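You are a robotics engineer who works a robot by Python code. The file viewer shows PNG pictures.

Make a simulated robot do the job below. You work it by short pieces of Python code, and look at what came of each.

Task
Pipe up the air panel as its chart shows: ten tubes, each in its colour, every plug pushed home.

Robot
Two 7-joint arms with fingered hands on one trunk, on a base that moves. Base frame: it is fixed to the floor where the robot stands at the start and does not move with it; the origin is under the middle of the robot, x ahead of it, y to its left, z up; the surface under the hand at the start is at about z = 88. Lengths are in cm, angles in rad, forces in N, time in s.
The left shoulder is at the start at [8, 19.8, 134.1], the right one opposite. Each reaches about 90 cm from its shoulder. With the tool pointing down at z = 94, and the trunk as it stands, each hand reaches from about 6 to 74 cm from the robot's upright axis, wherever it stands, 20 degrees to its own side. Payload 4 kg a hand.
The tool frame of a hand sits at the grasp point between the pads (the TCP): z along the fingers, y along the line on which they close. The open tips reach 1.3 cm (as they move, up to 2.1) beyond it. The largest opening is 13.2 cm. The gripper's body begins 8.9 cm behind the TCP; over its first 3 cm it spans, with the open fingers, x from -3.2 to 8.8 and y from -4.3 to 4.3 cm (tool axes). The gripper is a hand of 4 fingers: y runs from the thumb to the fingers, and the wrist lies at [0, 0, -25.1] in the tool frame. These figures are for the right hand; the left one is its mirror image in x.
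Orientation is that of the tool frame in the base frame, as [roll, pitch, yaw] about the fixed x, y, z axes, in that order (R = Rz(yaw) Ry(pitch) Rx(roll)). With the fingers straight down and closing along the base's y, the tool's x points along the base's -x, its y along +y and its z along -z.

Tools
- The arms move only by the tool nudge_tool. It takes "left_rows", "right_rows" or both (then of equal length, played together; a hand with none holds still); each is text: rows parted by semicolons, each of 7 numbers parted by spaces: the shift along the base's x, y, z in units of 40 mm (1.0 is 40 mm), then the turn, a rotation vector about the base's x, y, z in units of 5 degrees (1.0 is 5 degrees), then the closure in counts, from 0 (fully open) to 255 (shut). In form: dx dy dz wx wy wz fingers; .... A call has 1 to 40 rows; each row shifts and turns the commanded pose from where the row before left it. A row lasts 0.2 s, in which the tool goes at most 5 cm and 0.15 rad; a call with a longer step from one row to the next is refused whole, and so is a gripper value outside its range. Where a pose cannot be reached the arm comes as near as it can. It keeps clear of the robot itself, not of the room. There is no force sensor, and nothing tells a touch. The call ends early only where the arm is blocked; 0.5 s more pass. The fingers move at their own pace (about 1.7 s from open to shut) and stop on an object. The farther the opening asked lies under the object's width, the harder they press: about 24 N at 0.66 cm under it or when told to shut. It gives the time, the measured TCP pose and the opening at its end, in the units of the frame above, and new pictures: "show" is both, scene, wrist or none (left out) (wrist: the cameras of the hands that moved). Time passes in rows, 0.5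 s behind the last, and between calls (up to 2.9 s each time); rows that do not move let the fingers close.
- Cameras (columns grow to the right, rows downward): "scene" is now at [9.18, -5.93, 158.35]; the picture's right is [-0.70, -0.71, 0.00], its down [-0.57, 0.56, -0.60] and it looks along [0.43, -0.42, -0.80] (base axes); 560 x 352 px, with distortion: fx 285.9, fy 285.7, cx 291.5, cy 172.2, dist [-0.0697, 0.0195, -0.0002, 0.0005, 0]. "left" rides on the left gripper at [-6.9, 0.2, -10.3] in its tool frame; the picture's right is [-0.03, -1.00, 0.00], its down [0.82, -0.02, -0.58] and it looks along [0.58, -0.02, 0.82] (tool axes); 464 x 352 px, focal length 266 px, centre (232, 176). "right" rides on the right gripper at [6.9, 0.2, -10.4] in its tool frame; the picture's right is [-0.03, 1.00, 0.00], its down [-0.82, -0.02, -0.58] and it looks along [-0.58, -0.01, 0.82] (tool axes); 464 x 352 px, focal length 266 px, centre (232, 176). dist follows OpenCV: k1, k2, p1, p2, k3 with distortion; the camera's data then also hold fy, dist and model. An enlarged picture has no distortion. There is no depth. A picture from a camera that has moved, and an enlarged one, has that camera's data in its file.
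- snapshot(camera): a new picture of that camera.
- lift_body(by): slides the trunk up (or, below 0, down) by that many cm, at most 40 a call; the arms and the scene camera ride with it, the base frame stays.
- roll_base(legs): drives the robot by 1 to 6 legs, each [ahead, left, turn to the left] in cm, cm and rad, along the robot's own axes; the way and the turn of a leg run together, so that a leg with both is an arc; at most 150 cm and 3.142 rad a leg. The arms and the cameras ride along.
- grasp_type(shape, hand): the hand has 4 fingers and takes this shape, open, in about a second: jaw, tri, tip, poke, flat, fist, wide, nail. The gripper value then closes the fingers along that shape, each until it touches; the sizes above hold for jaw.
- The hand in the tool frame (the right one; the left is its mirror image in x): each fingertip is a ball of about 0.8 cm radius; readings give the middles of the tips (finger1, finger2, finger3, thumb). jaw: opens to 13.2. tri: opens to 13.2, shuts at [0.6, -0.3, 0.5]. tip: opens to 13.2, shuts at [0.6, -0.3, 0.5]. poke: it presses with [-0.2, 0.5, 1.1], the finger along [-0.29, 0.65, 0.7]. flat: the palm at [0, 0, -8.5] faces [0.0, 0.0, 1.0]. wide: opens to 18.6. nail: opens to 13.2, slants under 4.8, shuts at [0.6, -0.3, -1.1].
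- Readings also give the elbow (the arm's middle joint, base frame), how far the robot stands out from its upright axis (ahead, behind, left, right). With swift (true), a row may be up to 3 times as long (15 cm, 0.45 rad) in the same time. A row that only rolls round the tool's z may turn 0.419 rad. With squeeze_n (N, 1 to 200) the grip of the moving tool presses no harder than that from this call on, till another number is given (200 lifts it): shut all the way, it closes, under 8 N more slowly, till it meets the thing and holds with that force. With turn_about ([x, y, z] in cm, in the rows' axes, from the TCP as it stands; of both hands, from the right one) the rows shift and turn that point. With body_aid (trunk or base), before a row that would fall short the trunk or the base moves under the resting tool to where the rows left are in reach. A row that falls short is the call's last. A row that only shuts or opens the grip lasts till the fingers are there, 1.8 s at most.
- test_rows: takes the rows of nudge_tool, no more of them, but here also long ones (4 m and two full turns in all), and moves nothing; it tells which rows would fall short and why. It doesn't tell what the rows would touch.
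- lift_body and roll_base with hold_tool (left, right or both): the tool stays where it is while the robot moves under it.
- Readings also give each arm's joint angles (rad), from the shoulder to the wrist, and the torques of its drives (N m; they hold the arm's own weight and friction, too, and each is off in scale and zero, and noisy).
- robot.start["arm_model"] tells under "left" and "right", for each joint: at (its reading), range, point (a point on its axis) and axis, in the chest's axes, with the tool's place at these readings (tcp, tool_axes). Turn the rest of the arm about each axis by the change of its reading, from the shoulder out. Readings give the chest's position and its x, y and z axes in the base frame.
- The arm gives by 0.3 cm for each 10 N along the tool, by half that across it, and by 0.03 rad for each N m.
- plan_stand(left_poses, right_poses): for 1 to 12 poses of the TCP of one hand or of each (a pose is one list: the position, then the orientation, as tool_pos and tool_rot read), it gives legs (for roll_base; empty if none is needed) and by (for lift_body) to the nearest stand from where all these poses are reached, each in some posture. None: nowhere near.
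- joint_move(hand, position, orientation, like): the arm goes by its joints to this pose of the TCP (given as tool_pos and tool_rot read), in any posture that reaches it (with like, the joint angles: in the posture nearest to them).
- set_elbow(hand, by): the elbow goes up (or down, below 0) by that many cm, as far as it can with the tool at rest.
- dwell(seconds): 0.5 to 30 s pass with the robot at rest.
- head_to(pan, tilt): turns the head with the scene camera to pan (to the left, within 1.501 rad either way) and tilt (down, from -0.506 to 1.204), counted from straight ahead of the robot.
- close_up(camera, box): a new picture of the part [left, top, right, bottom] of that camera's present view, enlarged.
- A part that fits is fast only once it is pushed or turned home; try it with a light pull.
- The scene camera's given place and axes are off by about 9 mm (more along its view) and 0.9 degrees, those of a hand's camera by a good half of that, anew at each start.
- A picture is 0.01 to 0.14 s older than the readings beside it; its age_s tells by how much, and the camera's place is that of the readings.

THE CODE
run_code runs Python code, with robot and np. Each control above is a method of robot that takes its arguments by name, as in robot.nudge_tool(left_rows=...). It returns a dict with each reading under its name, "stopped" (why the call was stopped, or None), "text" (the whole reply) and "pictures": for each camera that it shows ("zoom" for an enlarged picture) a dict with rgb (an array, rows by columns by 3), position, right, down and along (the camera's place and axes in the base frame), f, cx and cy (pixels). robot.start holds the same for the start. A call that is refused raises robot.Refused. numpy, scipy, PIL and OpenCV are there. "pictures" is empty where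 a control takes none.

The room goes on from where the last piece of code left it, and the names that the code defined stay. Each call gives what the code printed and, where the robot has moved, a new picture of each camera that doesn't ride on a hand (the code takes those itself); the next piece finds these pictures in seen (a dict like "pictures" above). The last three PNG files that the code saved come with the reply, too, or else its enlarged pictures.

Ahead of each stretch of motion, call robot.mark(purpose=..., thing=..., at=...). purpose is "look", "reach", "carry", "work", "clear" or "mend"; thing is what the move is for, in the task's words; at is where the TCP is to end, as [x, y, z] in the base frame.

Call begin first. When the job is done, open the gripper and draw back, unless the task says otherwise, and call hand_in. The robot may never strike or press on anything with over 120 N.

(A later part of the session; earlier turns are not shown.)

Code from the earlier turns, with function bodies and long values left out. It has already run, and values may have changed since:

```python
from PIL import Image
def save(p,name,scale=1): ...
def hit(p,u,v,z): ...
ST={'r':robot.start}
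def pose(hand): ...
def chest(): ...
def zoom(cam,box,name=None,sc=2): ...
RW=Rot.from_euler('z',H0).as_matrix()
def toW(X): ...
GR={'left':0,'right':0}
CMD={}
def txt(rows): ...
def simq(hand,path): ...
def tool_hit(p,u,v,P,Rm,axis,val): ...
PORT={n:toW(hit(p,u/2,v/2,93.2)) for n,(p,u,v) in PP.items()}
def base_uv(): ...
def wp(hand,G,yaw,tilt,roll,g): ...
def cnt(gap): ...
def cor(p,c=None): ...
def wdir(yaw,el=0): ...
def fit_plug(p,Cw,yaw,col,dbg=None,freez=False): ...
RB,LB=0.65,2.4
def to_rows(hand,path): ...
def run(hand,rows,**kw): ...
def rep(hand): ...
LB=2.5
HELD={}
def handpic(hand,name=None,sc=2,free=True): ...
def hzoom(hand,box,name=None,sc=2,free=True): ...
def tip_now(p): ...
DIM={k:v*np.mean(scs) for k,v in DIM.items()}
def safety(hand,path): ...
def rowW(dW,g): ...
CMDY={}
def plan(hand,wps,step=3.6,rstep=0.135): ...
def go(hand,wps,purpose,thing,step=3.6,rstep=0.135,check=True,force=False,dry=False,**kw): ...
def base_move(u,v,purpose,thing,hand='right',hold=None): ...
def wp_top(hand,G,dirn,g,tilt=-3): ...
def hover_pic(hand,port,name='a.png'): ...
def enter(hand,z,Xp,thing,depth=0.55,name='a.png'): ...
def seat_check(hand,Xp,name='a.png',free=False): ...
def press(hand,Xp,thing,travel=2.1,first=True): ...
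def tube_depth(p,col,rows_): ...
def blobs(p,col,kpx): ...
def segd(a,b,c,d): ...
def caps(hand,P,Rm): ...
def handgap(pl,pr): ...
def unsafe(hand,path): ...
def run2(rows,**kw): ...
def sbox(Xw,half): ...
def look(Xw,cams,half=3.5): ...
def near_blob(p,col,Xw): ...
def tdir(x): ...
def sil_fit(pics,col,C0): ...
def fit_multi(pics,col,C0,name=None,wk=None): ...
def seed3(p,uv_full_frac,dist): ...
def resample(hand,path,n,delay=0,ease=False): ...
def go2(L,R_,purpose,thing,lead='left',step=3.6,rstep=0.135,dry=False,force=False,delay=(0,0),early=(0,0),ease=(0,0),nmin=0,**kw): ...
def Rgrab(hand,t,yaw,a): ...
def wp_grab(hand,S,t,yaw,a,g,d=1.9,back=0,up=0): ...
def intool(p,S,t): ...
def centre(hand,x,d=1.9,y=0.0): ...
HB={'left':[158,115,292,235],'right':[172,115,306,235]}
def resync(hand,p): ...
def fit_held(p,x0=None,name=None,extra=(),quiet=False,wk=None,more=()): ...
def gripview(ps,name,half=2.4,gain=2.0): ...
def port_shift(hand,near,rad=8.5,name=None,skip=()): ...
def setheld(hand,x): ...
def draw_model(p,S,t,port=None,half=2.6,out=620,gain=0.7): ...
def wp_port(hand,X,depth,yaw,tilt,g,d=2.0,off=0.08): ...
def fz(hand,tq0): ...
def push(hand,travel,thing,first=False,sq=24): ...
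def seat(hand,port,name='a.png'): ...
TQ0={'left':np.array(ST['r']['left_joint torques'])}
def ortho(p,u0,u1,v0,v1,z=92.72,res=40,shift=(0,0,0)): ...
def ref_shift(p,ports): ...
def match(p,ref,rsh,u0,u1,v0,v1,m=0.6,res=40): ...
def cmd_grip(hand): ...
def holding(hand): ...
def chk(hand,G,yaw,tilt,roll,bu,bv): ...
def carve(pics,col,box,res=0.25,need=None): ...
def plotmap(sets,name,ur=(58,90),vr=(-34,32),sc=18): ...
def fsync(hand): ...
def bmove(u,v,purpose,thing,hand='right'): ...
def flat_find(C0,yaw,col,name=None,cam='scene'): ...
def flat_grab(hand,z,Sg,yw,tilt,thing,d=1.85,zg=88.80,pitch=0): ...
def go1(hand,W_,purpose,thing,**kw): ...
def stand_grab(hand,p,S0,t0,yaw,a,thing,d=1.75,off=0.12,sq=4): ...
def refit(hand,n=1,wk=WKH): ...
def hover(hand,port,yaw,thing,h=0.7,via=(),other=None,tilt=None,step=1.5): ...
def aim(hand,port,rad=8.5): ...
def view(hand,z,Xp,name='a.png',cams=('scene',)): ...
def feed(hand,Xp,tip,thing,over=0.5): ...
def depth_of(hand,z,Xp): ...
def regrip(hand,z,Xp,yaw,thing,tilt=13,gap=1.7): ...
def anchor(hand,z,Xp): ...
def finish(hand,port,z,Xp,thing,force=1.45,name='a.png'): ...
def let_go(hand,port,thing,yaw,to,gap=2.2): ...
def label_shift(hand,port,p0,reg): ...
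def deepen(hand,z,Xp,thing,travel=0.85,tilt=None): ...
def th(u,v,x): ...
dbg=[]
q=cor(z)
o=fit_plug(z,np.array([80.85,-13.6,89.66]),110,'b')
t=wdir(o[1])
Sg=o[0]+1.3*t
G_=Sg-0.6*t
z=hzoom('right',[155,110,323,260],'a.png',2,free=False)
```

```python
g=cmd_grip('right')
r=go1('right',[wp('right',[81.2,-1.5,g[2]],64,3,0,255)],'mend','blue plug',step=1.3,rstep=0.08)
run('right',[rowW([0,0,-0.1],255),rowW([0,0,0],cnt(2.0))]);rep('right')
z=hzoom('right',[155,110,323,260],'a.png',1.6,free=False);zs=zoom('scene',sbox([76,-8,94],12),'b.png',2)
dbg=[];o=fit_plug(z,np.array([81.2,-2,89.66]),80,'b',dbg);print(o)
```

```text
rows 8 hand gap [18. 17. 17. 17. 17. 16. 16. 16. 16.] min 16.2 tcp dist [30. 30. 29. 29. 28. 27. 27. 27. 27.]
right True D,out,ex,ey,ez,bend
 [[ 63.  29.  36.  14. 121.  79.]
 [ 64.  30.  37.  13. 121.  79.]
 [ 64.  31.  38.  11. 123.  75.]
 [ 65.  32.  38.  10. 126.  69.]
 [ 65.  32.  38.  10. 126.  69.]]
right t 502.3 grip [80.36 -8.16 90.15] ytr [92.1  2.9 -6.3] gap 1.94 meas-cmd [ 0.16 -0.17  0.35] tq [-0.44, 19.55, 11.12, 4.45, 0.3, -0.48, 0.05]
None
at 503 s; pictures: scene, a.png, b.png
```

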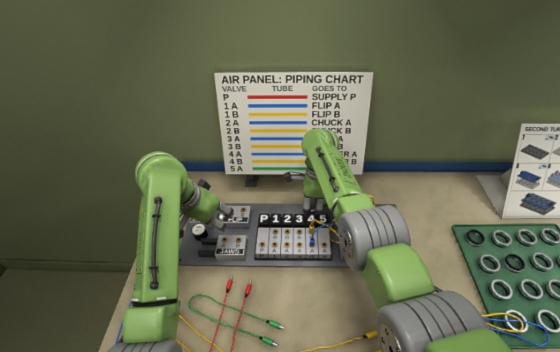

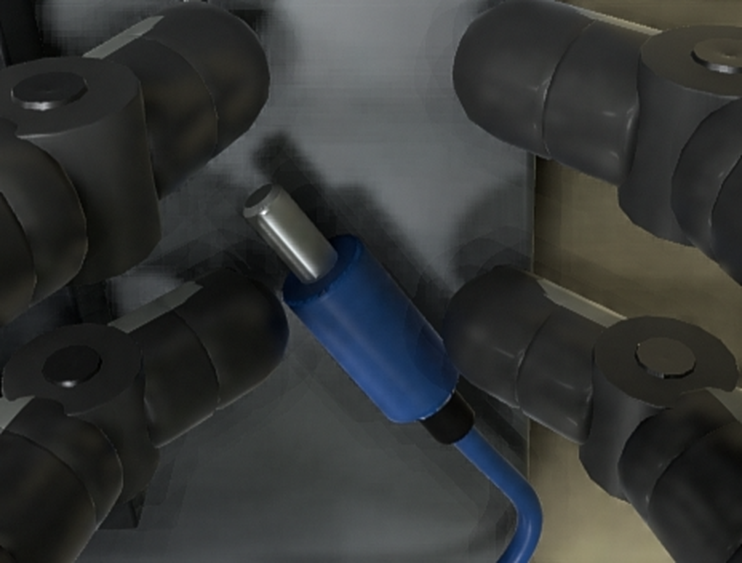

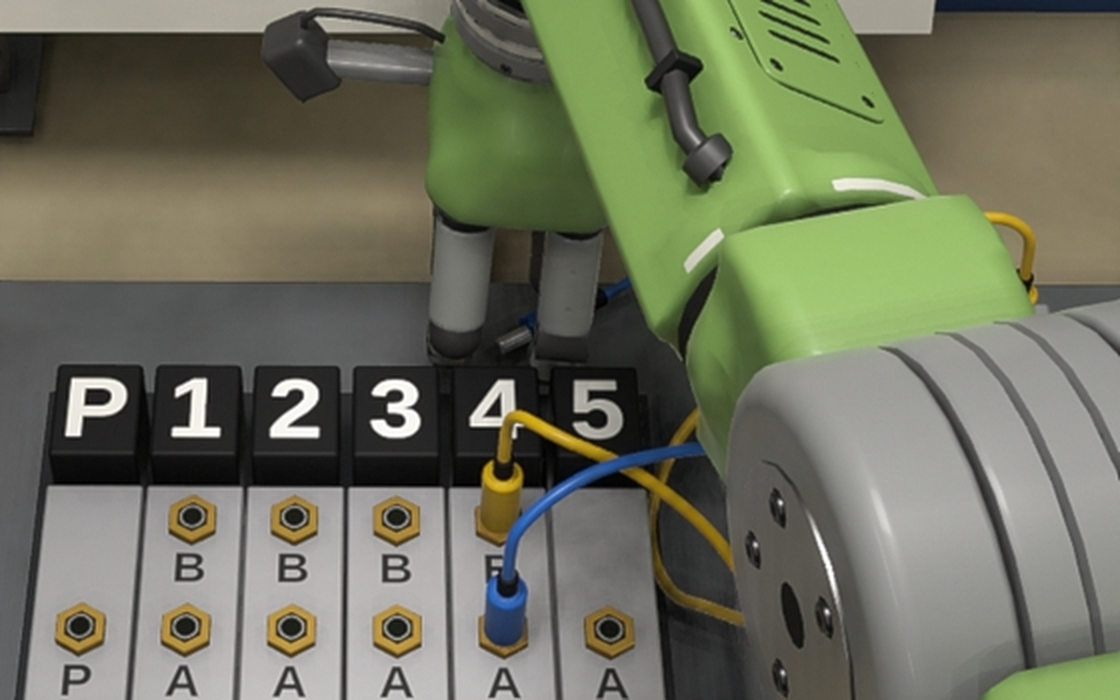

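```python
import inspect
p=robot.snapshot(camera='scene')['pictures']['scene'];save(p,'s.png',2)
ph=handpic('right','h.png',free=False)
z=hzoom('right',HB['right'],'a.png',free=False)
rep('right');rep('left');print(base_uv(),chest())
print(ST['r']['right_joints'] if 'right_joints' in ST['r'] else ST['r'].keys())
```

```text
right t 502.3 grip [80.36 -8.16 90.15] ytr [92.1  2.9 -6.3] gap 1.94 meas-cmd [ 0.16 -0.17  0.35] tq [-0.44, 19.55, 11.12, 4.45, 0.3, -0.48, 0.05]
left t 502.3 grip [ 69.39  18.25 102.87] ytr [-25.8  19.9 179.4] gap 2.31 meas-cmd [-0.13 -0.08 -0.03] tq [0.16, 8.42, 11.31, 5.75, 0.38, 0.25, -0.02]
[ 14.65   0.19 136.  ] (array([ 17.85, -29.4 , 136.  ]), array([[ 0.91,  0.41,  0.  ],
       [-0.41,  0.91, -0.  ],
       [-0.  , -0.  ,  1.  ]]))
dict_keys(['stopped', 'text', 't', 'left_tool_pos', 'left_tool_rot', 'left_finger_gap', 'left_shape', 'left_fingertips', 'left_joint angles', 'left_joint torques', 'left_elbow', 'right_tool_pos', 'right_tool_rot', 'right_finger_gap', 'right_shape', 'right_fingertips', 'right_joint angles', 'right_joint torques', 'right_elbow', "right joints allow a turn about the tool's z of", 'trunk travel left (down, up)', 'robot x, y, heading', 'stands out', 'chest position', 'chest axes', 'head pan, tilt', 'pictures'])
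at 503 s; pictures: s.png, h.png, a.png
```

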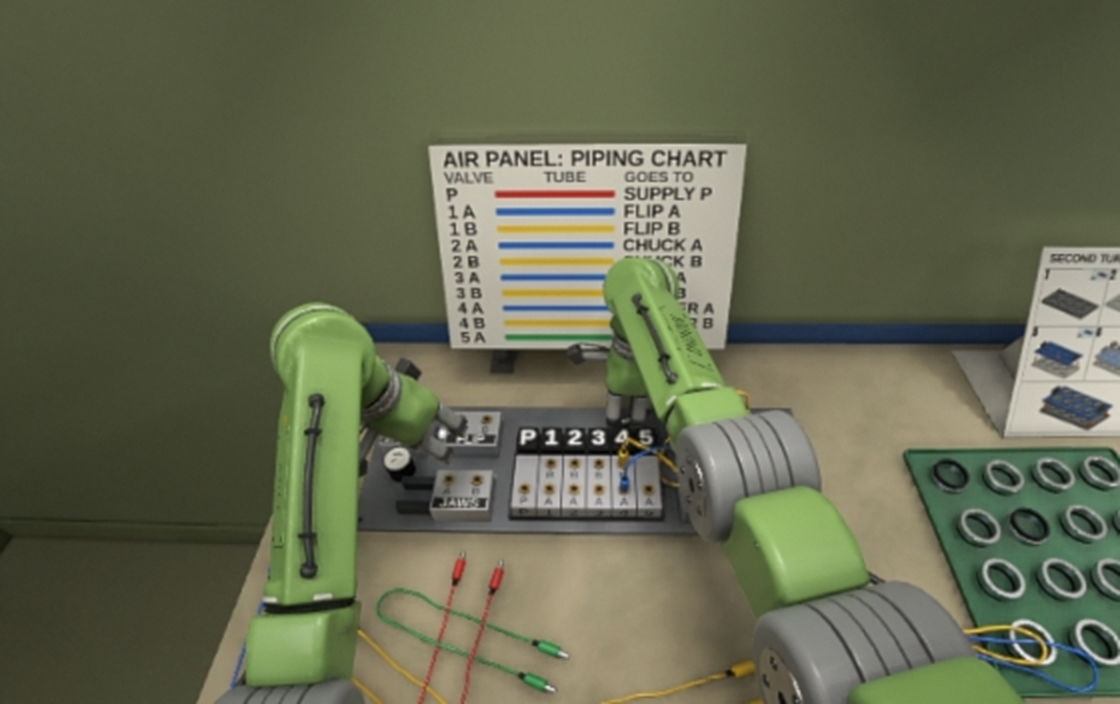

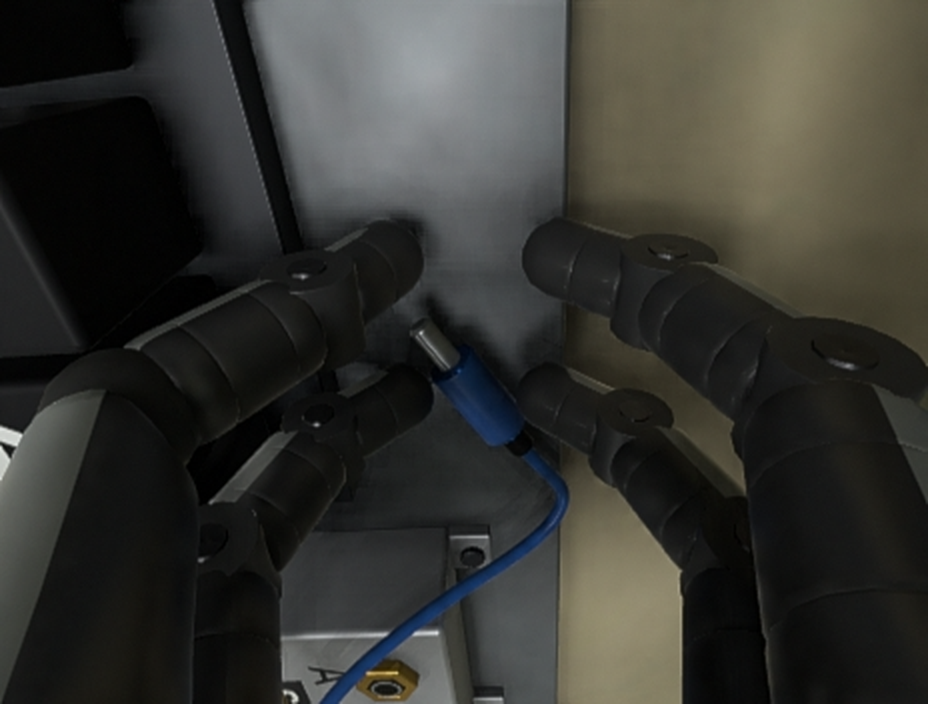

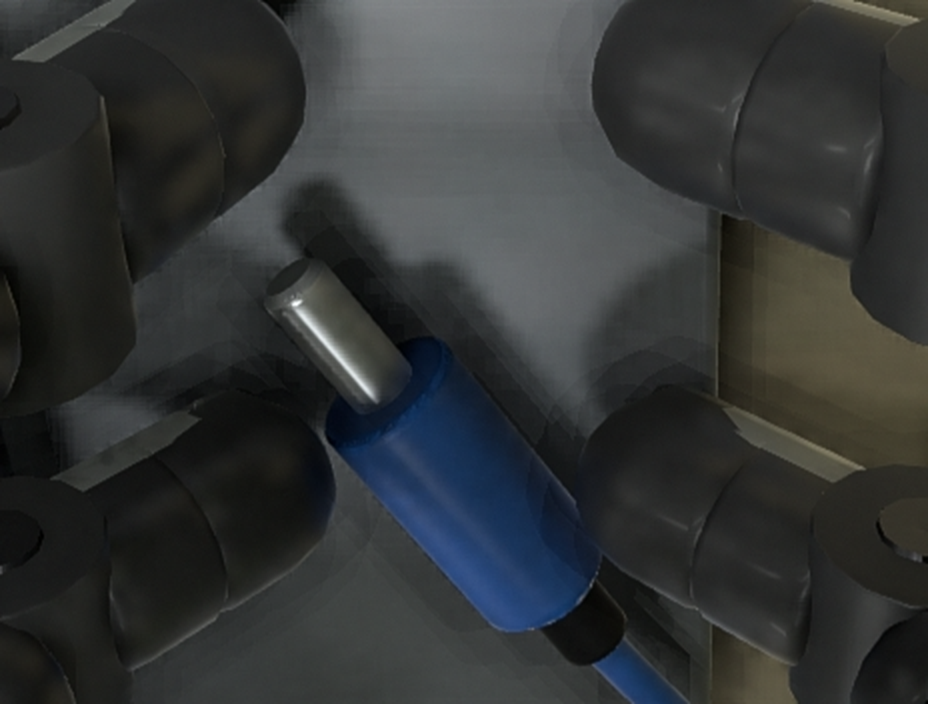

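```python
zl=zoom('scene',[150,150,250,240],'a.png',2)
zr=zoom('scene',[270,120,390,260],'b.png',2)
print(ST['r']["right joints allow a turn about the tool's z of"],ST['r']['right_joint angles'],ST['r']['left_joint angles'],ST['r']['trunk travel left (down, up)'],ST['r']['stands out'])
for j in robot.start['arm_model']['right']['joints'] if 'joints' in robot.start['arm_model']['right'] else [robot.start['arm_model']['right']]: print(j)
print(RB,LB)
```

```text
[2.094, -3.84] [-0.206, 0.796, 0.375, 0.353, 0.625, -1.827, 0.848] [0.075, -0.464, 1.508, 1.007, 0.927, -2.164, -1.274] [-77.2, 6.8] [72.4, 27.5, 29.0, 27.7]
{'at': [0.69324, -0.68347, 1.53641, 1.20882, 1.84778, 2.86007, -0.41661], 'range': [[-1.8675, 1.8675], [-1.15192, 2.16421], [-0.45379, 1.65806], [0.03491, 2.56563], [-2.86234, 2.86234], [-2.86234, 2.86234], [-3.00197, 3.00197]], 'point': [[7.7, -19.6, 10.06], [7.72, -19.61, 0.05], [-0.41, -12.84, -12.99], [11.16, -22.45, -21.29], [19.09, -29.04, -19.85], [33.14, -40.72, -10.02], [33.17, -40.73, -17.02]], 'axis': [[0.0021, -0.0011, -1.0], [-0.639, -0.7692, -0.0005], [-0.639, -0.7692, -0.0005], [-0.639, -0.7692, -0.0005], [0.6774, -0.5631, 0.4734], [0.7936, -0.3512, -0.4968], [0.0036, -0.0013, -1.0]], 'slides': [False, False, False, False, False, False, False], 'tcp': [33.23, -40.76, -35.16], 'tool_axes': [[-1.0, 0.0002, -0.0036], [0.0002, 1.0, -0.0013], [0.0036, -0.0013, -1.0]]}
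0.65 2.5
at 503 s; pictures: a.png, b.png
```

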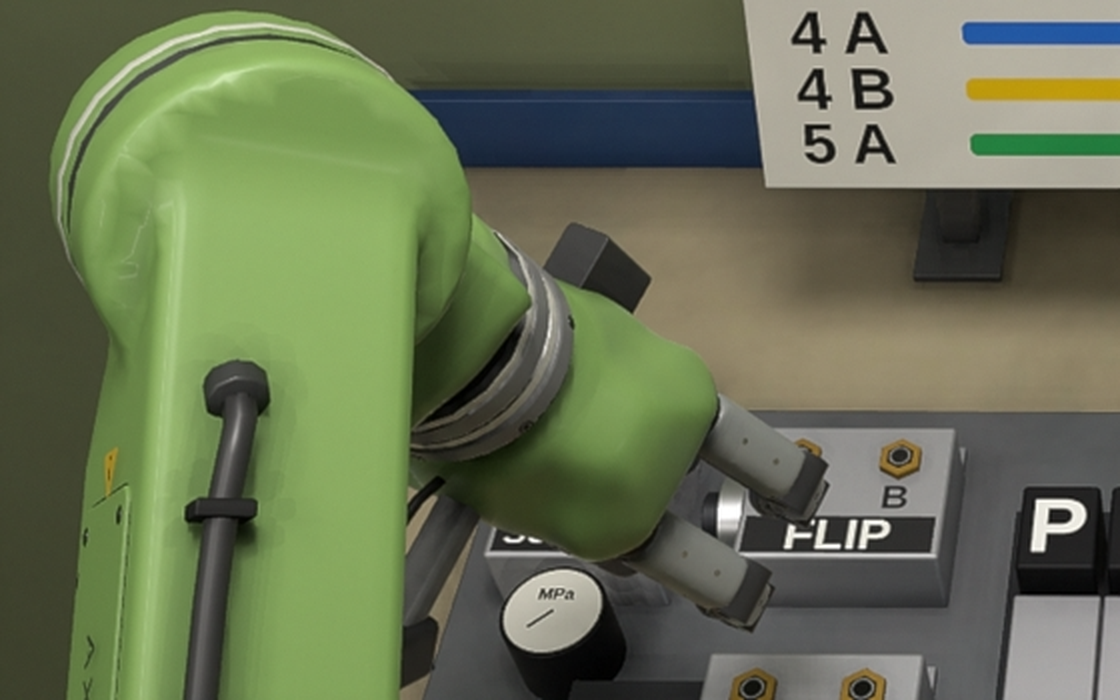

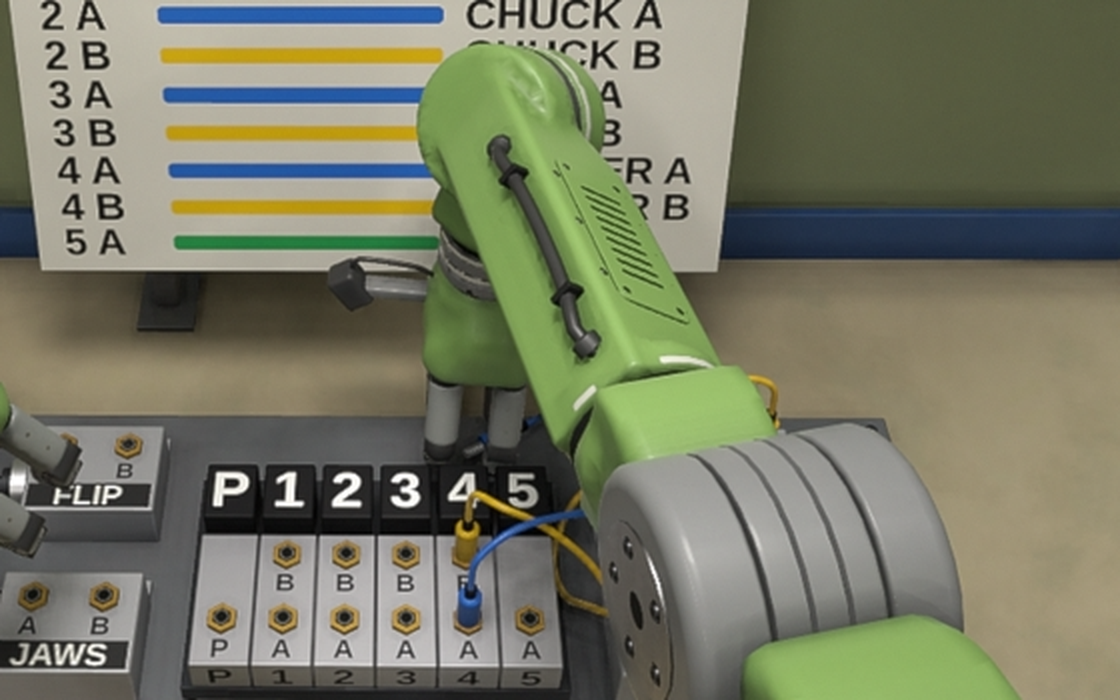

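```python
P,Rm=pose('left');q=cor(zl)
for uv in [(573,223),(607,233),(650,279),(633,310),(545,268),(585,288),(695,352),(718,395),(600,558),(500,230),(415,455),(828,485),(772,590)]:
    print(uv,[np.round(tool_hit(q,uv[0]/2,uv[1]/2,P,Rm,1,val),1) for val in (-1,0,1)])
z=hzoom('right',HB['right'],free=False);dbg=[];o=fit_plug(z,np.array([80.7,-8.7,89.66]),118,'b',dbg);print(o)
Image.fromarray(dbg[0]).resize((480,480)).save('a.png')
print(ST['r']['right_fingertips'])
```

```text
(573, 223) [array([  5.1,  -1. , -12.8]), array([  4.8,   0. , -14.2]), array([  4.4,   1. , -15.6])]
(607, 233) [array([  5.6,  -1. , -11. ]), array([  5.3,   0. , -12.5]), array([  4.9,   1. , -14. ])]
(650, 279) [array([ 5.5, -1. , -7.8]), array([ 5.1,  0. , -9.3]), array([  4.8,   1. , -10.9])]
(633, 310) [array([ 4.4, -1. , -7.7]), array([ 4.1,  0. , -9.3]), array([  3.8,   1. , -10.9])]
(545, 268) [array([  3.6,  -1. , -12.8]), array([  3.3,   0. , -14.3]), array([  3. ,   1. , -15.7])]
(585, 288) [array([  3.9,  -1. , -10.6]), array([  3.6,   0. , -12.1]), array([  3.3,   1. , -13.6])]
(695, 352) [array([ 4.7, -1. , -3.3]), array([ 4.4,  0. , -5. ]), array([ 4.1,  1. , -6.7])]
(718, 395) [array([ 4.2, -1. , -0.6]), array([ 3.9,  0. , -2.4]), array([ 3.6,  1. , -4.1])]
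(600, 558) [array([-2.3, -1. , -2.2]), array([-2.5,  0. , -4. ]), array([-2.6,  1. , -5.7])]
(500, 230) [array([  3.6,  -1. , -15.5]), array([  3.3,   0. , -16.9]), array([  3. ,   1. , -18.3])]
(415, 455) [array([ -2.7,  -1. , -13.6]), array([ -2.8,   0. , -15. ]), array([ -2.9,   1. , -16.5])]
(828, 485) [array([ 4.4, -1. , 10.1]), array([4.1, 0. , 8. ]), array([3.8, 1. , 6. ])]
(772, 590) [array([ 0., -1., 10.]), array([-0.2,  0. ,  7.9]), array([-0.4,  1. ,  5.8])]
(array([80.47, -8.73, 89.66]), np.float64(118.66586866916353), np.float64(-0.1192011875914228), np.float64(0.022922463131116677))
[[1.85, 1.79, 0.47], [-1.87, 1.8, 0.55], [-1.82, -1.67, 0.52], [1.85, -1.75, 0.53]]
at 503 s; pictures: a.png
```

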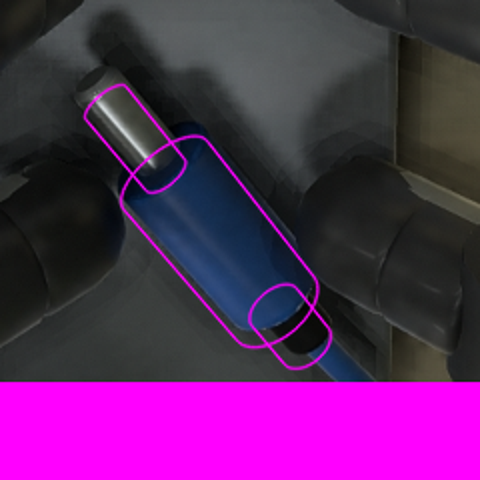

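```python
z=hzoom('right',HB['right'],free=False);t0=wdir(118.7);x0=intool(z,np.array([80.47,-8.73,89.66])+1.25*t0,t0)
fit_held(z,x0,'a.png');print(tip_now(z))
print(DIM)
p=handpic('right',free=False)
for G,y,t,r in [((78.3,-12.9,93.0),90,50,0),((78.3,-12.9,93.0),80,55,0),((77.1,-15.85,95.2),90,-22,0),((77.1,-15.85,95.2),75,-22,0),((81.1,-8.9,89.85),96,0,0)]:
    path=plan('right',[wp('right',np.array(G),y,t,r,255)]);print(G,y,t,unsafe('right',path)[1][-1].round(1),simq('right',path)[-1].round(2),robot.test_rows(right_rows=txt(to_rows('right',path)))['text'][:80])
```

```text
in tool: d 0.44 off 0.46 y -0.30 a 86.9 b -32.7
right held: d 0.96 off 0.18 y -0.04 a 82.4 b -35.4 q 0.66
(array([79.18, -6.15, 89.8 ]), array([-0.52,  0.85, -0.06]))
{'rs': np.float64(0.29874240028693777), 'ls': np.float64(1.2663364979509253), 'lb': np.float64(2.6022456943037255), 'rbo': np.float64(0.34039502481008865), 'lbo': np.float64(0.8014520959642654), 'rt': np.float64(0.1985825298941044), 'rb': np.float64(0.6431405708355216)}
(78.3, -12.9, 93.0) 90 50 [ 62.5  27.6  34.7  25.4 118.9  89.2] [ 0.21  0.71  0.4   0.31  1.51 -2.    0.41  0.  ] every row is in reach
right fingertips at the last pose, as now bent (base frame
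(78.3, -12.9, 93.0) 80 55 [ 60.4  24.9  31.9  25.7 118.6  83. ] [ 0.24  0.49  0.55  0.44  1.57 -1.91  0.5   0.  ] every row is in reach
right fingertips at the last pose, as now bent (base frame
(77.1, -15.85, 95.2) 90 -22 [ 59.5  26.5  33.3  12.7 123.   87.5] [-0.27  0.57  0.65  0.43  0.38 -2.17  0.97  0.  ] every row is in reach
right fingertips at the last pose, as now bent (base frame
(77.1, -15.85, 95.2) 75 -22 [ 62.1  29.2  36.   12.5 122.6  93.1] [-0.25  0.8   0.49  0.25  0.4  -2.13  1.22  0.  ] every row is in reach
right fingertips at the last pose, as now bent (base frame
(81.1, -8.9, 89.85) 96 0 [ 63.3  29.7  36.8  13.5 120.9  79.9] [-0.21  0.89  0.26  0.34  0.56 -1.79  0.66  0.  ] every row is in reach
right fingertips at the last pose, as now bent (base frame
at 503 s; pictures: scene, a.png
```

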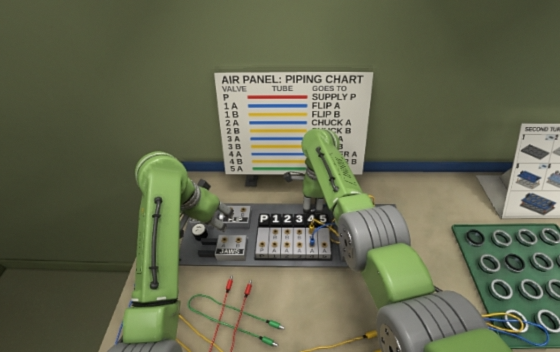

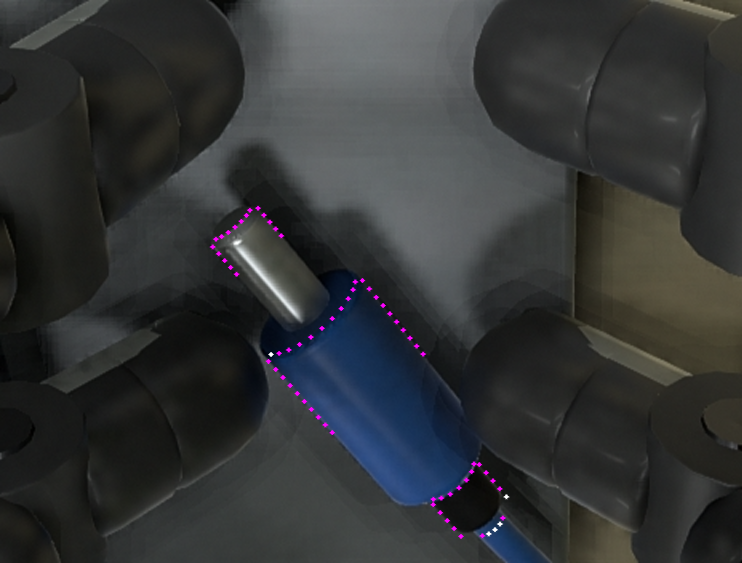

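```python
fsync('right');CMDY['right']=[86,2.5,0];TQ0['right']=None
r=go1('right',[wp('right',np.array([80.85,-8.5,89.88]),90,1,0,GR['right'])],'mend','blue tube plug for SHUTTER A',step=0.5)
if r:
    run('right',[rowW([0,0,0],255)],squeeze_n=3);rep('right');print(ST['r']['right_fingertips'])
    z=hzoom('right',HB['right'],free=False);fit_held(z,[1.3,0.2,0,88/30,-12/30],'a.png',wk=[1,1,0.6,1,1,1,1]);print(tip_now(z))
```

```text
right t 503.5 grip [80.67 -8.41 89.94] ytr [91.3  1.  -1.4] gap 2.07 meas-cmd [-0.18  0.09  0.06] tq [0.56, 19.1, 10.65, 4.8, -0.37, 0.03, -0.04]
right t 504.2 grip [80.79 -8.63 89.97] ytr [84.2  0.9  5.7] gap 0.74 meas-cmd [-0.06 -0.13  0.09] tq [-0.05, 18.25, 10.33, 4.17, 0.08, 0.12, -0.05]
[[1.82, 1.1, 0.48], [-1.84, 1.32, 0.45], [-1.78, -1.59, 0.53], [1.85, -1.02, 0.53]]
right held: d 1.85 off -0.36 y 0.13 a 95.1 b -19.0 q 0.40
(array([79.85, -5.6 , 90.63]), array([-0.33,  0.94,  0.1 ]))
at 504 s; pictures: scene, a.png
```

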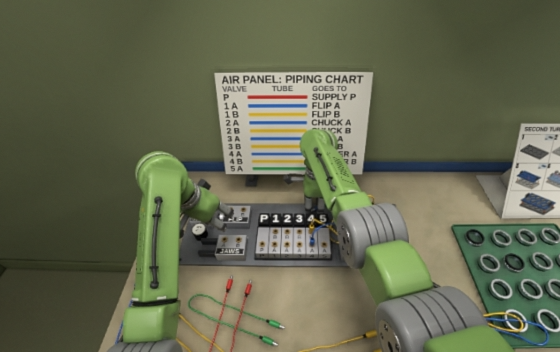

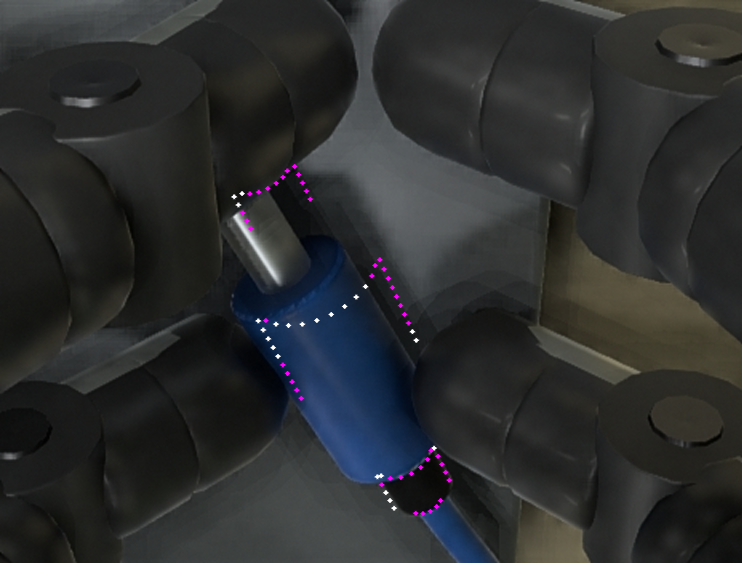

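```python
z=hzoom('right',HB['right'],free=False);fit_held(z,[1.5,0.3,-0.1,88/30,-25/30],'a.png',wk=[1,0.3,0.6,1,1,1,1]);print(tip_now(z));p=handpic('right','h.png',free=False);print([k for k in p.keys()])
```

```text
right held: d 1.41 off 0.10 y -0.13 a 85.0 b -27.0 q 0.58
(array([79.39, -6.13, 89.7 ]), array([-0.45,  0.89, -0.07]))
['position', 'right', 'down', 'along', 'f', 'cx', 'cy', 'age_s', 'rgb', 'P', 'R', 'hand', 'fused']
at 504 s; pictures: a.png, h.png
```

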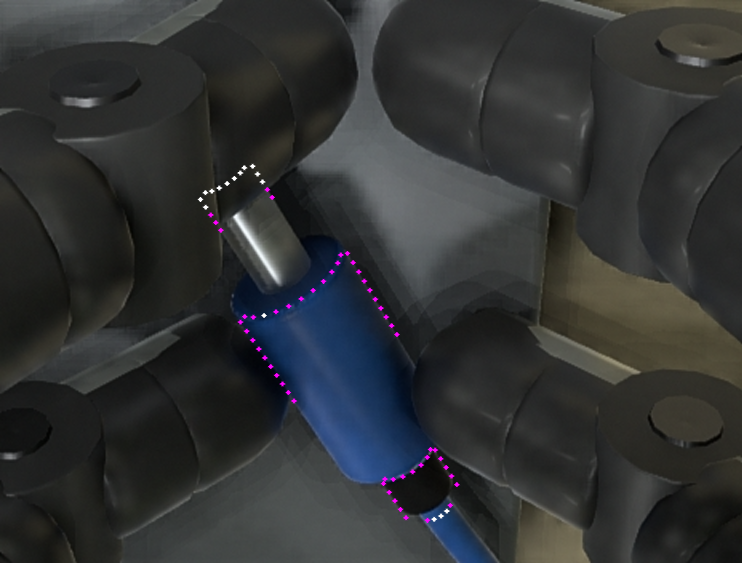

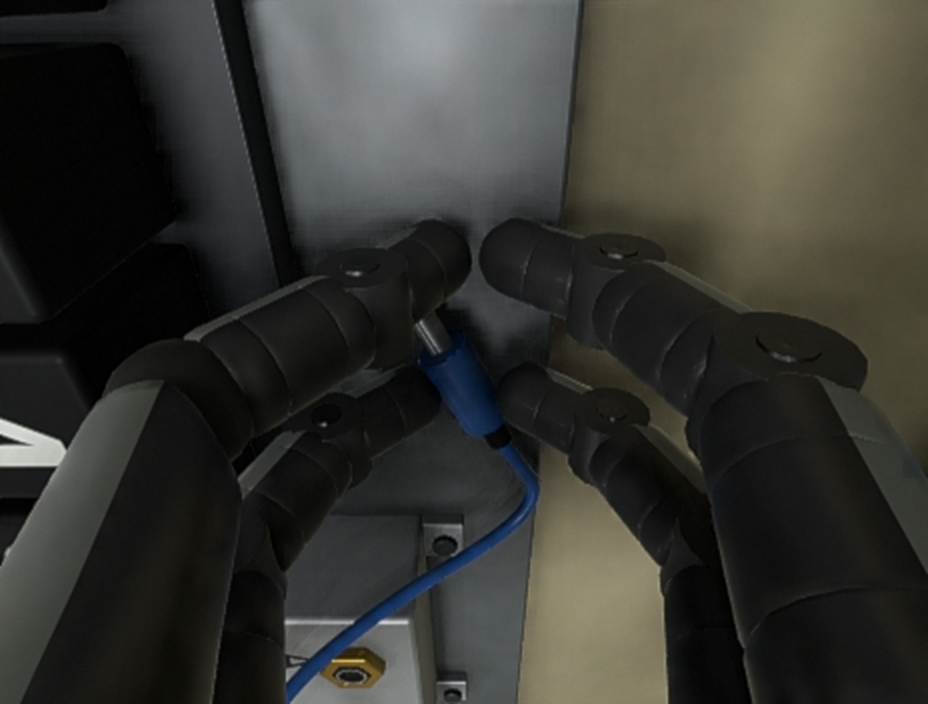

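```python
r=go1('right',[wp('right',np.array([80.9,-8.55,89.86]),90,40,0,255)],'mend','blue tube plug for SHUTTER A',step=0.8,rstep=0.1,force=True)
print(ST['r']['right_fingertips'])
z=hzoom('right',HB['right'],free=False);fit_held(z,[1.4,0.1,-0.1,55/30,-15/30],'a.png',wk=[1,0.3,0.6,1,1,1,1],more=[[1.4,0.1,-0.1,60/30,-27/30],[1.4,0.1,0,60/30,0]]);print(tip_now(z));p=handpic('right','h.png',free=False)
```

```text
right t 506.5 grip [80.9  -8.82 90.04] ytr [89.2 39.9  0.6] gap 0.29 meas-cmd [-0.01 -0.27  0.18] tq [-0.98, 17.21, 9.18, 3.63, 0.07, 0.09, -0.06]
[[1.81, 0.73, 0.51], [-1.73, 1.05, 0.53], [-1.85, -1.4, 0.44], [1.9, -0.61, 0.45]]
right held: d 1.44 off 0.16 y -0.21 a 50.5 b -12.0 q 0.61
(array([80.15, -6.11, 89.81]), array([-0.2 ,  0.98,  0.  ]))
at 507 s; pictures: scene, a.png, h.png
```

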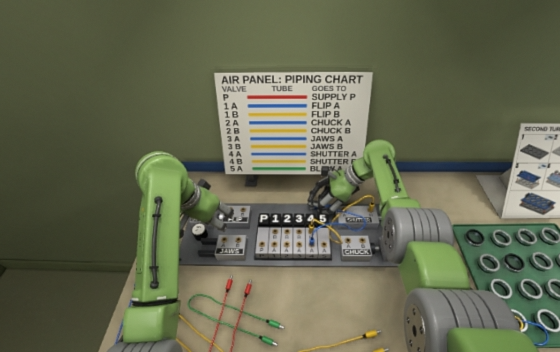

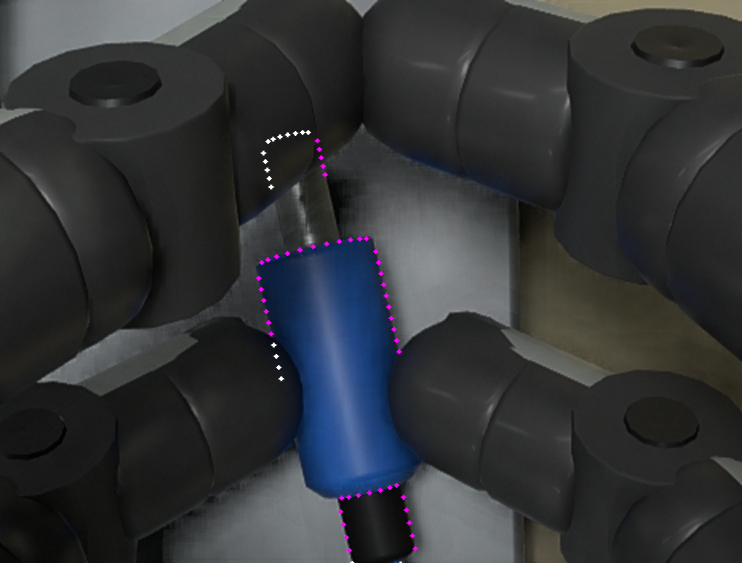

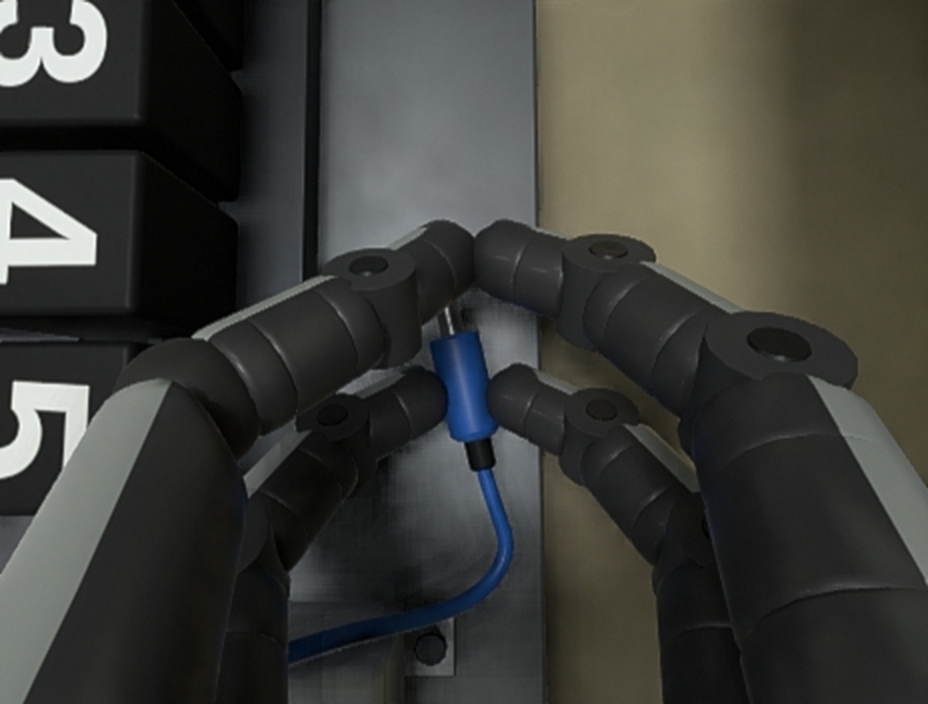

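```python
robot.mark(purpose='mend',thing='blue tube plug for SHUTTER A',at=list((CMD['right'][0]-[0,0,0.2]).round(1)))
run('right',[rowW([0,0.05,-0.1],255),rowW([0,0.05,-0.1],255)],squeeze_n=1);rep('right');print(ST['r']['right_fingertips'])
z=hzoom('right',HB['right'],free=False);fit_held(z,HELD['right']['x'],'a.png',wk=[0.5,0.3,1,1,1,1,1]);print(tip_now(z))
```

```text
right t 507.4 grip [80.91 -8.77 90.01] ytr [89.3 39.8  0.5] gap 0.23 meas-cmd [ 0.01 -0.32  0.35] tq [-0.8, 16.52, 8.04, 2.63, -0.38, 0.14, 0.01]
[[1.81, 0.73, 0.51], [-1.77, 0.95, 0.53], [-1.85, -1.4, 0.44], [1.92, -0.69, 0.54]]
right held: d 1.41 off 0.15 y -0.21 a 49.3 b -11.6 q 0.66
(array([80.14, -6.04, 89.76]), array([-0.2 ,  0.98, -0.02]))
at 507 s; pictures: scene, a.png
```

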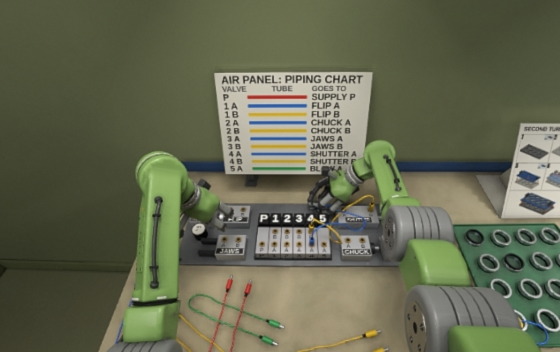

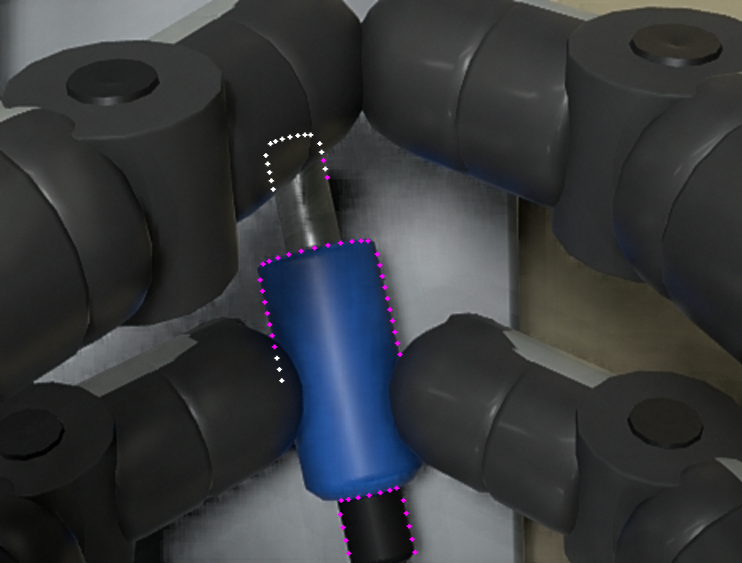

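```python
run('right',[rowW([0,0,0],cnt(1.2)),rowW([0,0,0.12],cnt(1.2))],squeeze_n=3);rep('right');print(ST['r']['right_fingertips'])
z=hzoom('right',HB['right'],free=False);fit_held(z,HELD['right']['x'],'a.png',wk=[0.5,0.3,1,1,1,1,1]);print(tip_now(z))
```

```text
right t 508.6 grip [80.77 -8.73 90.01] ytr [89.5 39.9  0.2] gap 1.14 meas-cmd [-0.13 -0.28  0.23] tq [-1.4, 15.99, 8.75, 3.73, -0.1, 0.32, -0.02]
[[1.83, 1.36, 0.5], [-1.81, 1.39, 0.55], [-1.79, -1.31, 0.51], [1.87, -1.48, 0.52]]
right held: d 1.49 off 0.24 y 0.02 a 49.2 b -9.7 q 0.78
(array([80.35, -5.93, 89.72]), array([-0.16,  0.99, -0.02]))
at 509 s; pictures: scene, a.png
```

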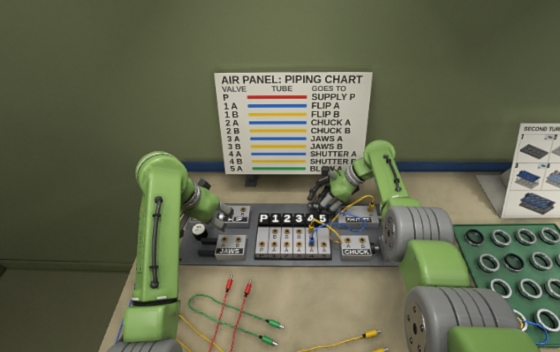

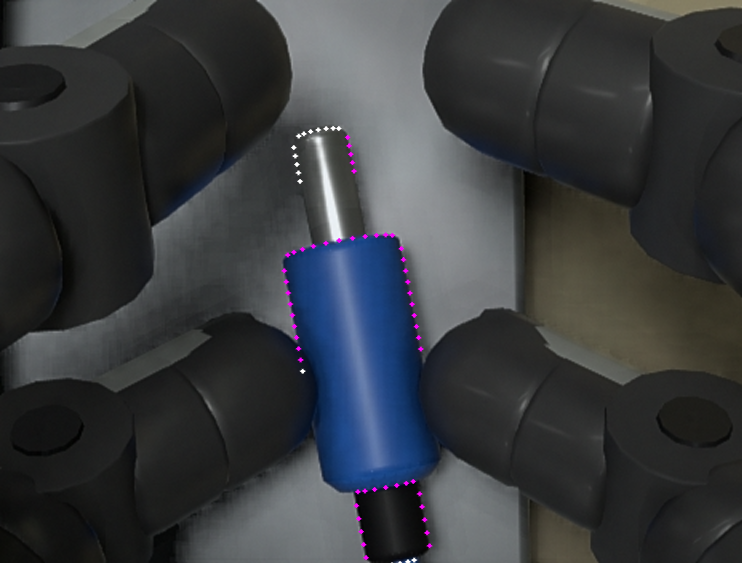

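```python
q=cor(ph)
for uv,zz in [((388,686),93.13),((300,640),92.72),((440,632),92.72),((300,531),89.0),((447,529),89.0),((300,531),89.2)]: print(uv,toW(hit(q,uv[0]/2,uv[1]/2,zz)))
robot.mark(purpose='mend',thing='blue tube plug for SHUTTER A',at=list(CMD['right'][0].round(1)))
run('right',[rowW([0,0,0],255)],squeeze_n=3);print(ST['r']['right_fingertips'])
z=hzoom('right',HB['right'],free=False);fit_held(z,HELD['right']['x'],'a.png',wk=[0.5,0.3,1,1,1,1,1]);print(tip_now(z))
```

```text
(388, 686) [ 77.3  -15.7   93.13]
(300, 640) [ 75.12 -13.98  92.72]
(440, 632) [ 78.95 -13.87  92.72]
(300, 531) [ 74.06 -14.04  89.  ]
(447, 529) [ 78.93 -14.31  89.  ]
(300, 531) [ 74.18 -13.8   89.2 ]
[[1.7, 0.57, 0.53], [-1.82, 1.12, 0.45], [-1.77, -1.14, 0.42], [1.99, -0.71, 0.51]]
right held: d 1.47 off 0.25 y -0.05 a 47.9 b -8.7 q 0.69
(array([80.45, -5.93, 89.59]), array([-0.15,  0.99, -0.04]))
at 510 s; pictures: scene, a.png
```

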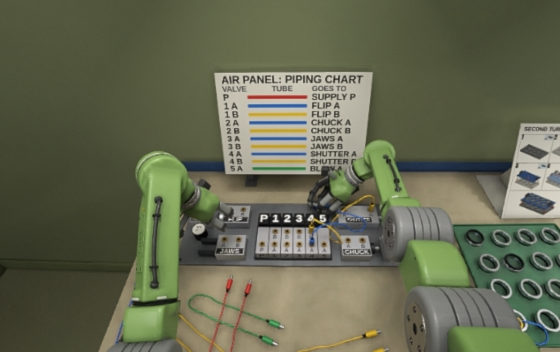

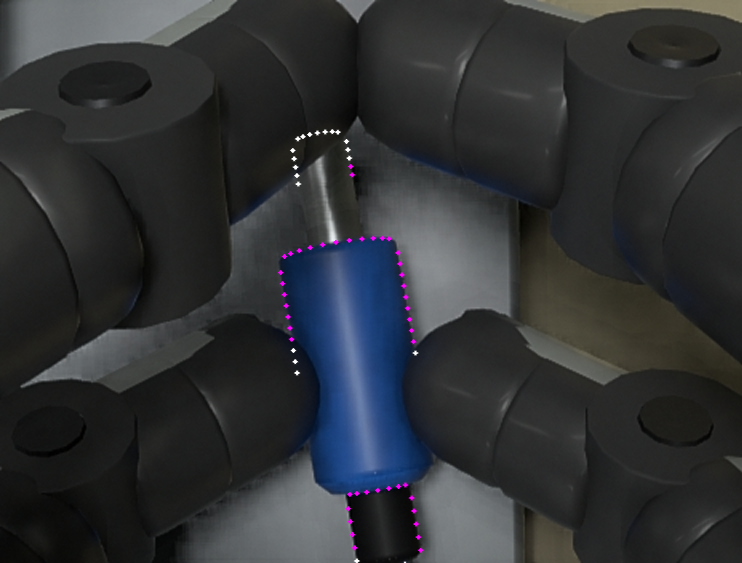

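```python
g0=cmd_grip('right')
r=go1('right',[wp('right',g0+[0,0,1.6],90,40,0,255),wp('right',np.array([80.3,-9.8,93.6]),90,40,0,255),wp('right',np.array([78.2,-13.15,93.95]),90,42,0,255)],'mend','blue tube plug for SHUTTER A',step=1.0,force=True)
print(ST['r']['right_fingertips'])
z=hzoom('right',HB['right'],free=True);fit_held(z,HELD['right']['x'],'a.png',wk=[0.5,0.3,1,1,1,1,1]);print(tip_now(z));p=handpic('right','h.png')
```

```text
right t 512.2 grip [ 78.09 -13.16  93.67] ytr [88.9 42.   0.8] gap 0.07 meas-cmd [-0.12 -0.01 -0.28] tq [0.4, 18.56, 11.94, 4.84, 0.13, -0.21, -0.03]
[[1.7, 0.57, 0.53], [-1.79, 1.08, 0.6], [-1.86, -1.18, 0.6], [1.89, -0.58, 0.48]]
right held: d 1.55 off 0.40 y -0.01 a 53.4 b -13.0 q 0.71
(array([ 77.43, -10.34,  93.51]), array([-0.22,  0.97,  0.09]))
at 512 s; pictures: scene, a.png, h.png
```

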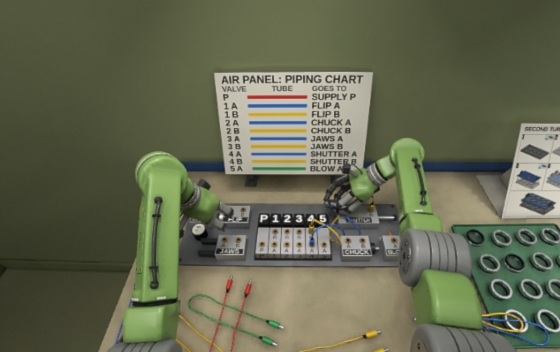

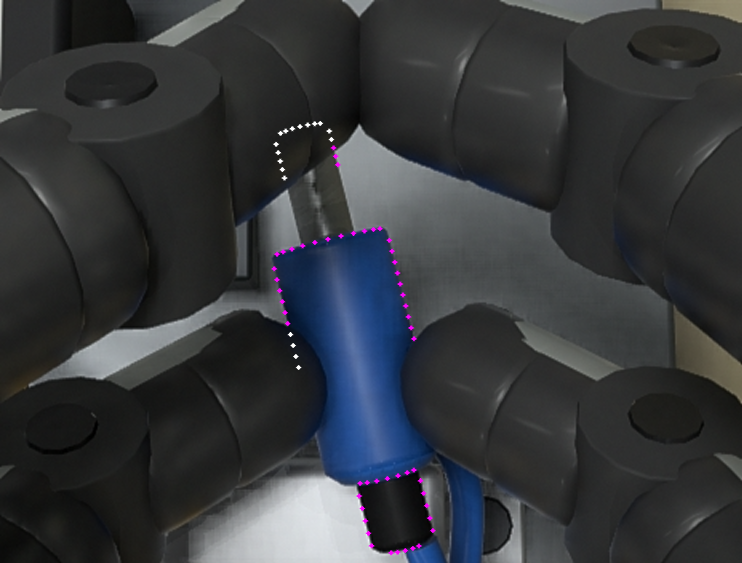

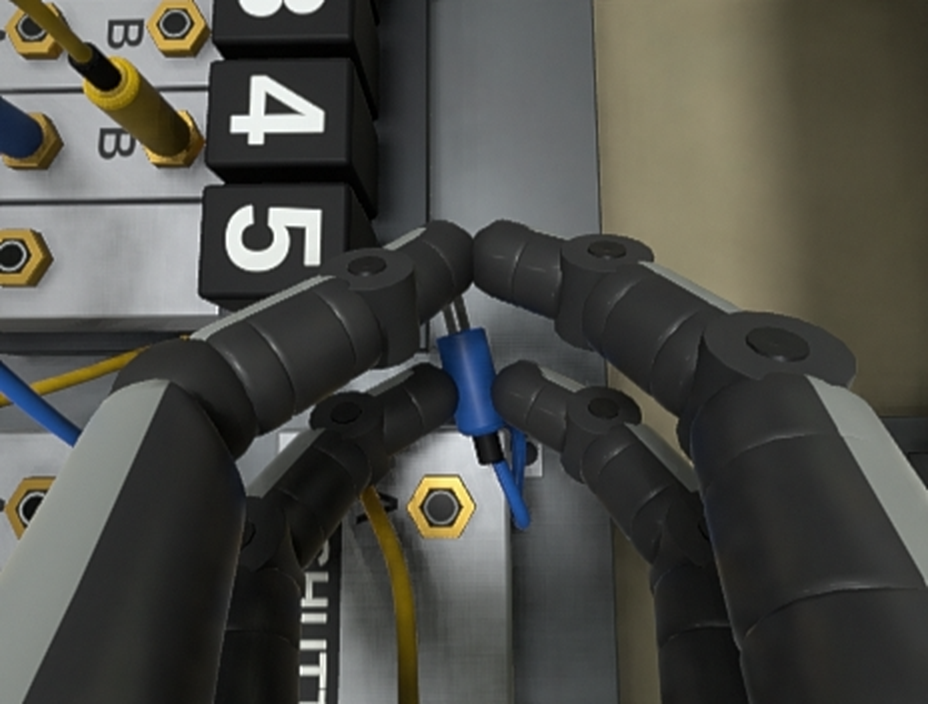

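```python
sh,p=port_shift('right','SA',rad=3,name='b.png');SA_=PORT['SA']+(sh if sh is not None else 0);print(SA_)
fsync('right');CMDY['right']=[90,42,0]
r=go1('right',[wp('right',np.array([78.05,-13.15,93.45]),90,47,0,255),wp('right',np.array([78.05,-13.0,93.2]),90,53,0,255)],'mend','blue tube plug for SHUTTER A',step=0.3,rstep=0.06,force=True)
print(ST['r']['right_fingertips'])
z=hzoom('right',HB['right'],free=False);fit_held(z,[1.5,0.3,0,28/30,-8/30],'a.png',wk=[0.5,0.3,1,1,1,1,1]);print(tip_now(z));p=handpic('right','h.png',free=False)
```

```text
[('SA', array([ 0.04, -0.1 ]))]
[ 77.14 -15.95  93.13]
right t 513.7 grip [ 78.05 -13.02  93.6 ] ytr [90.5 52.9 -0.2] gap 0.08 meas-cmd [ 0.   -0.02  0.4 ] tq [1.57, 17.93, 10.82, 4.18, -0.18, -0.2, 0.04]
[[1.7, 0.57, 0.53], [-1.79, 1.27, 0.58], [-1.86, -1.18, 0.6], [1.89, -0.58, 0.48]]
right held: d 1.69 off 0.50 y -0.01 a 36.4 b -13.7 q 0.81
(array([ 77.31, -10.11,  92.94]), array([-0.24,  0.97, -0.01]))
at 514 s; pictures: scene, b.png, a.png, h.png
```

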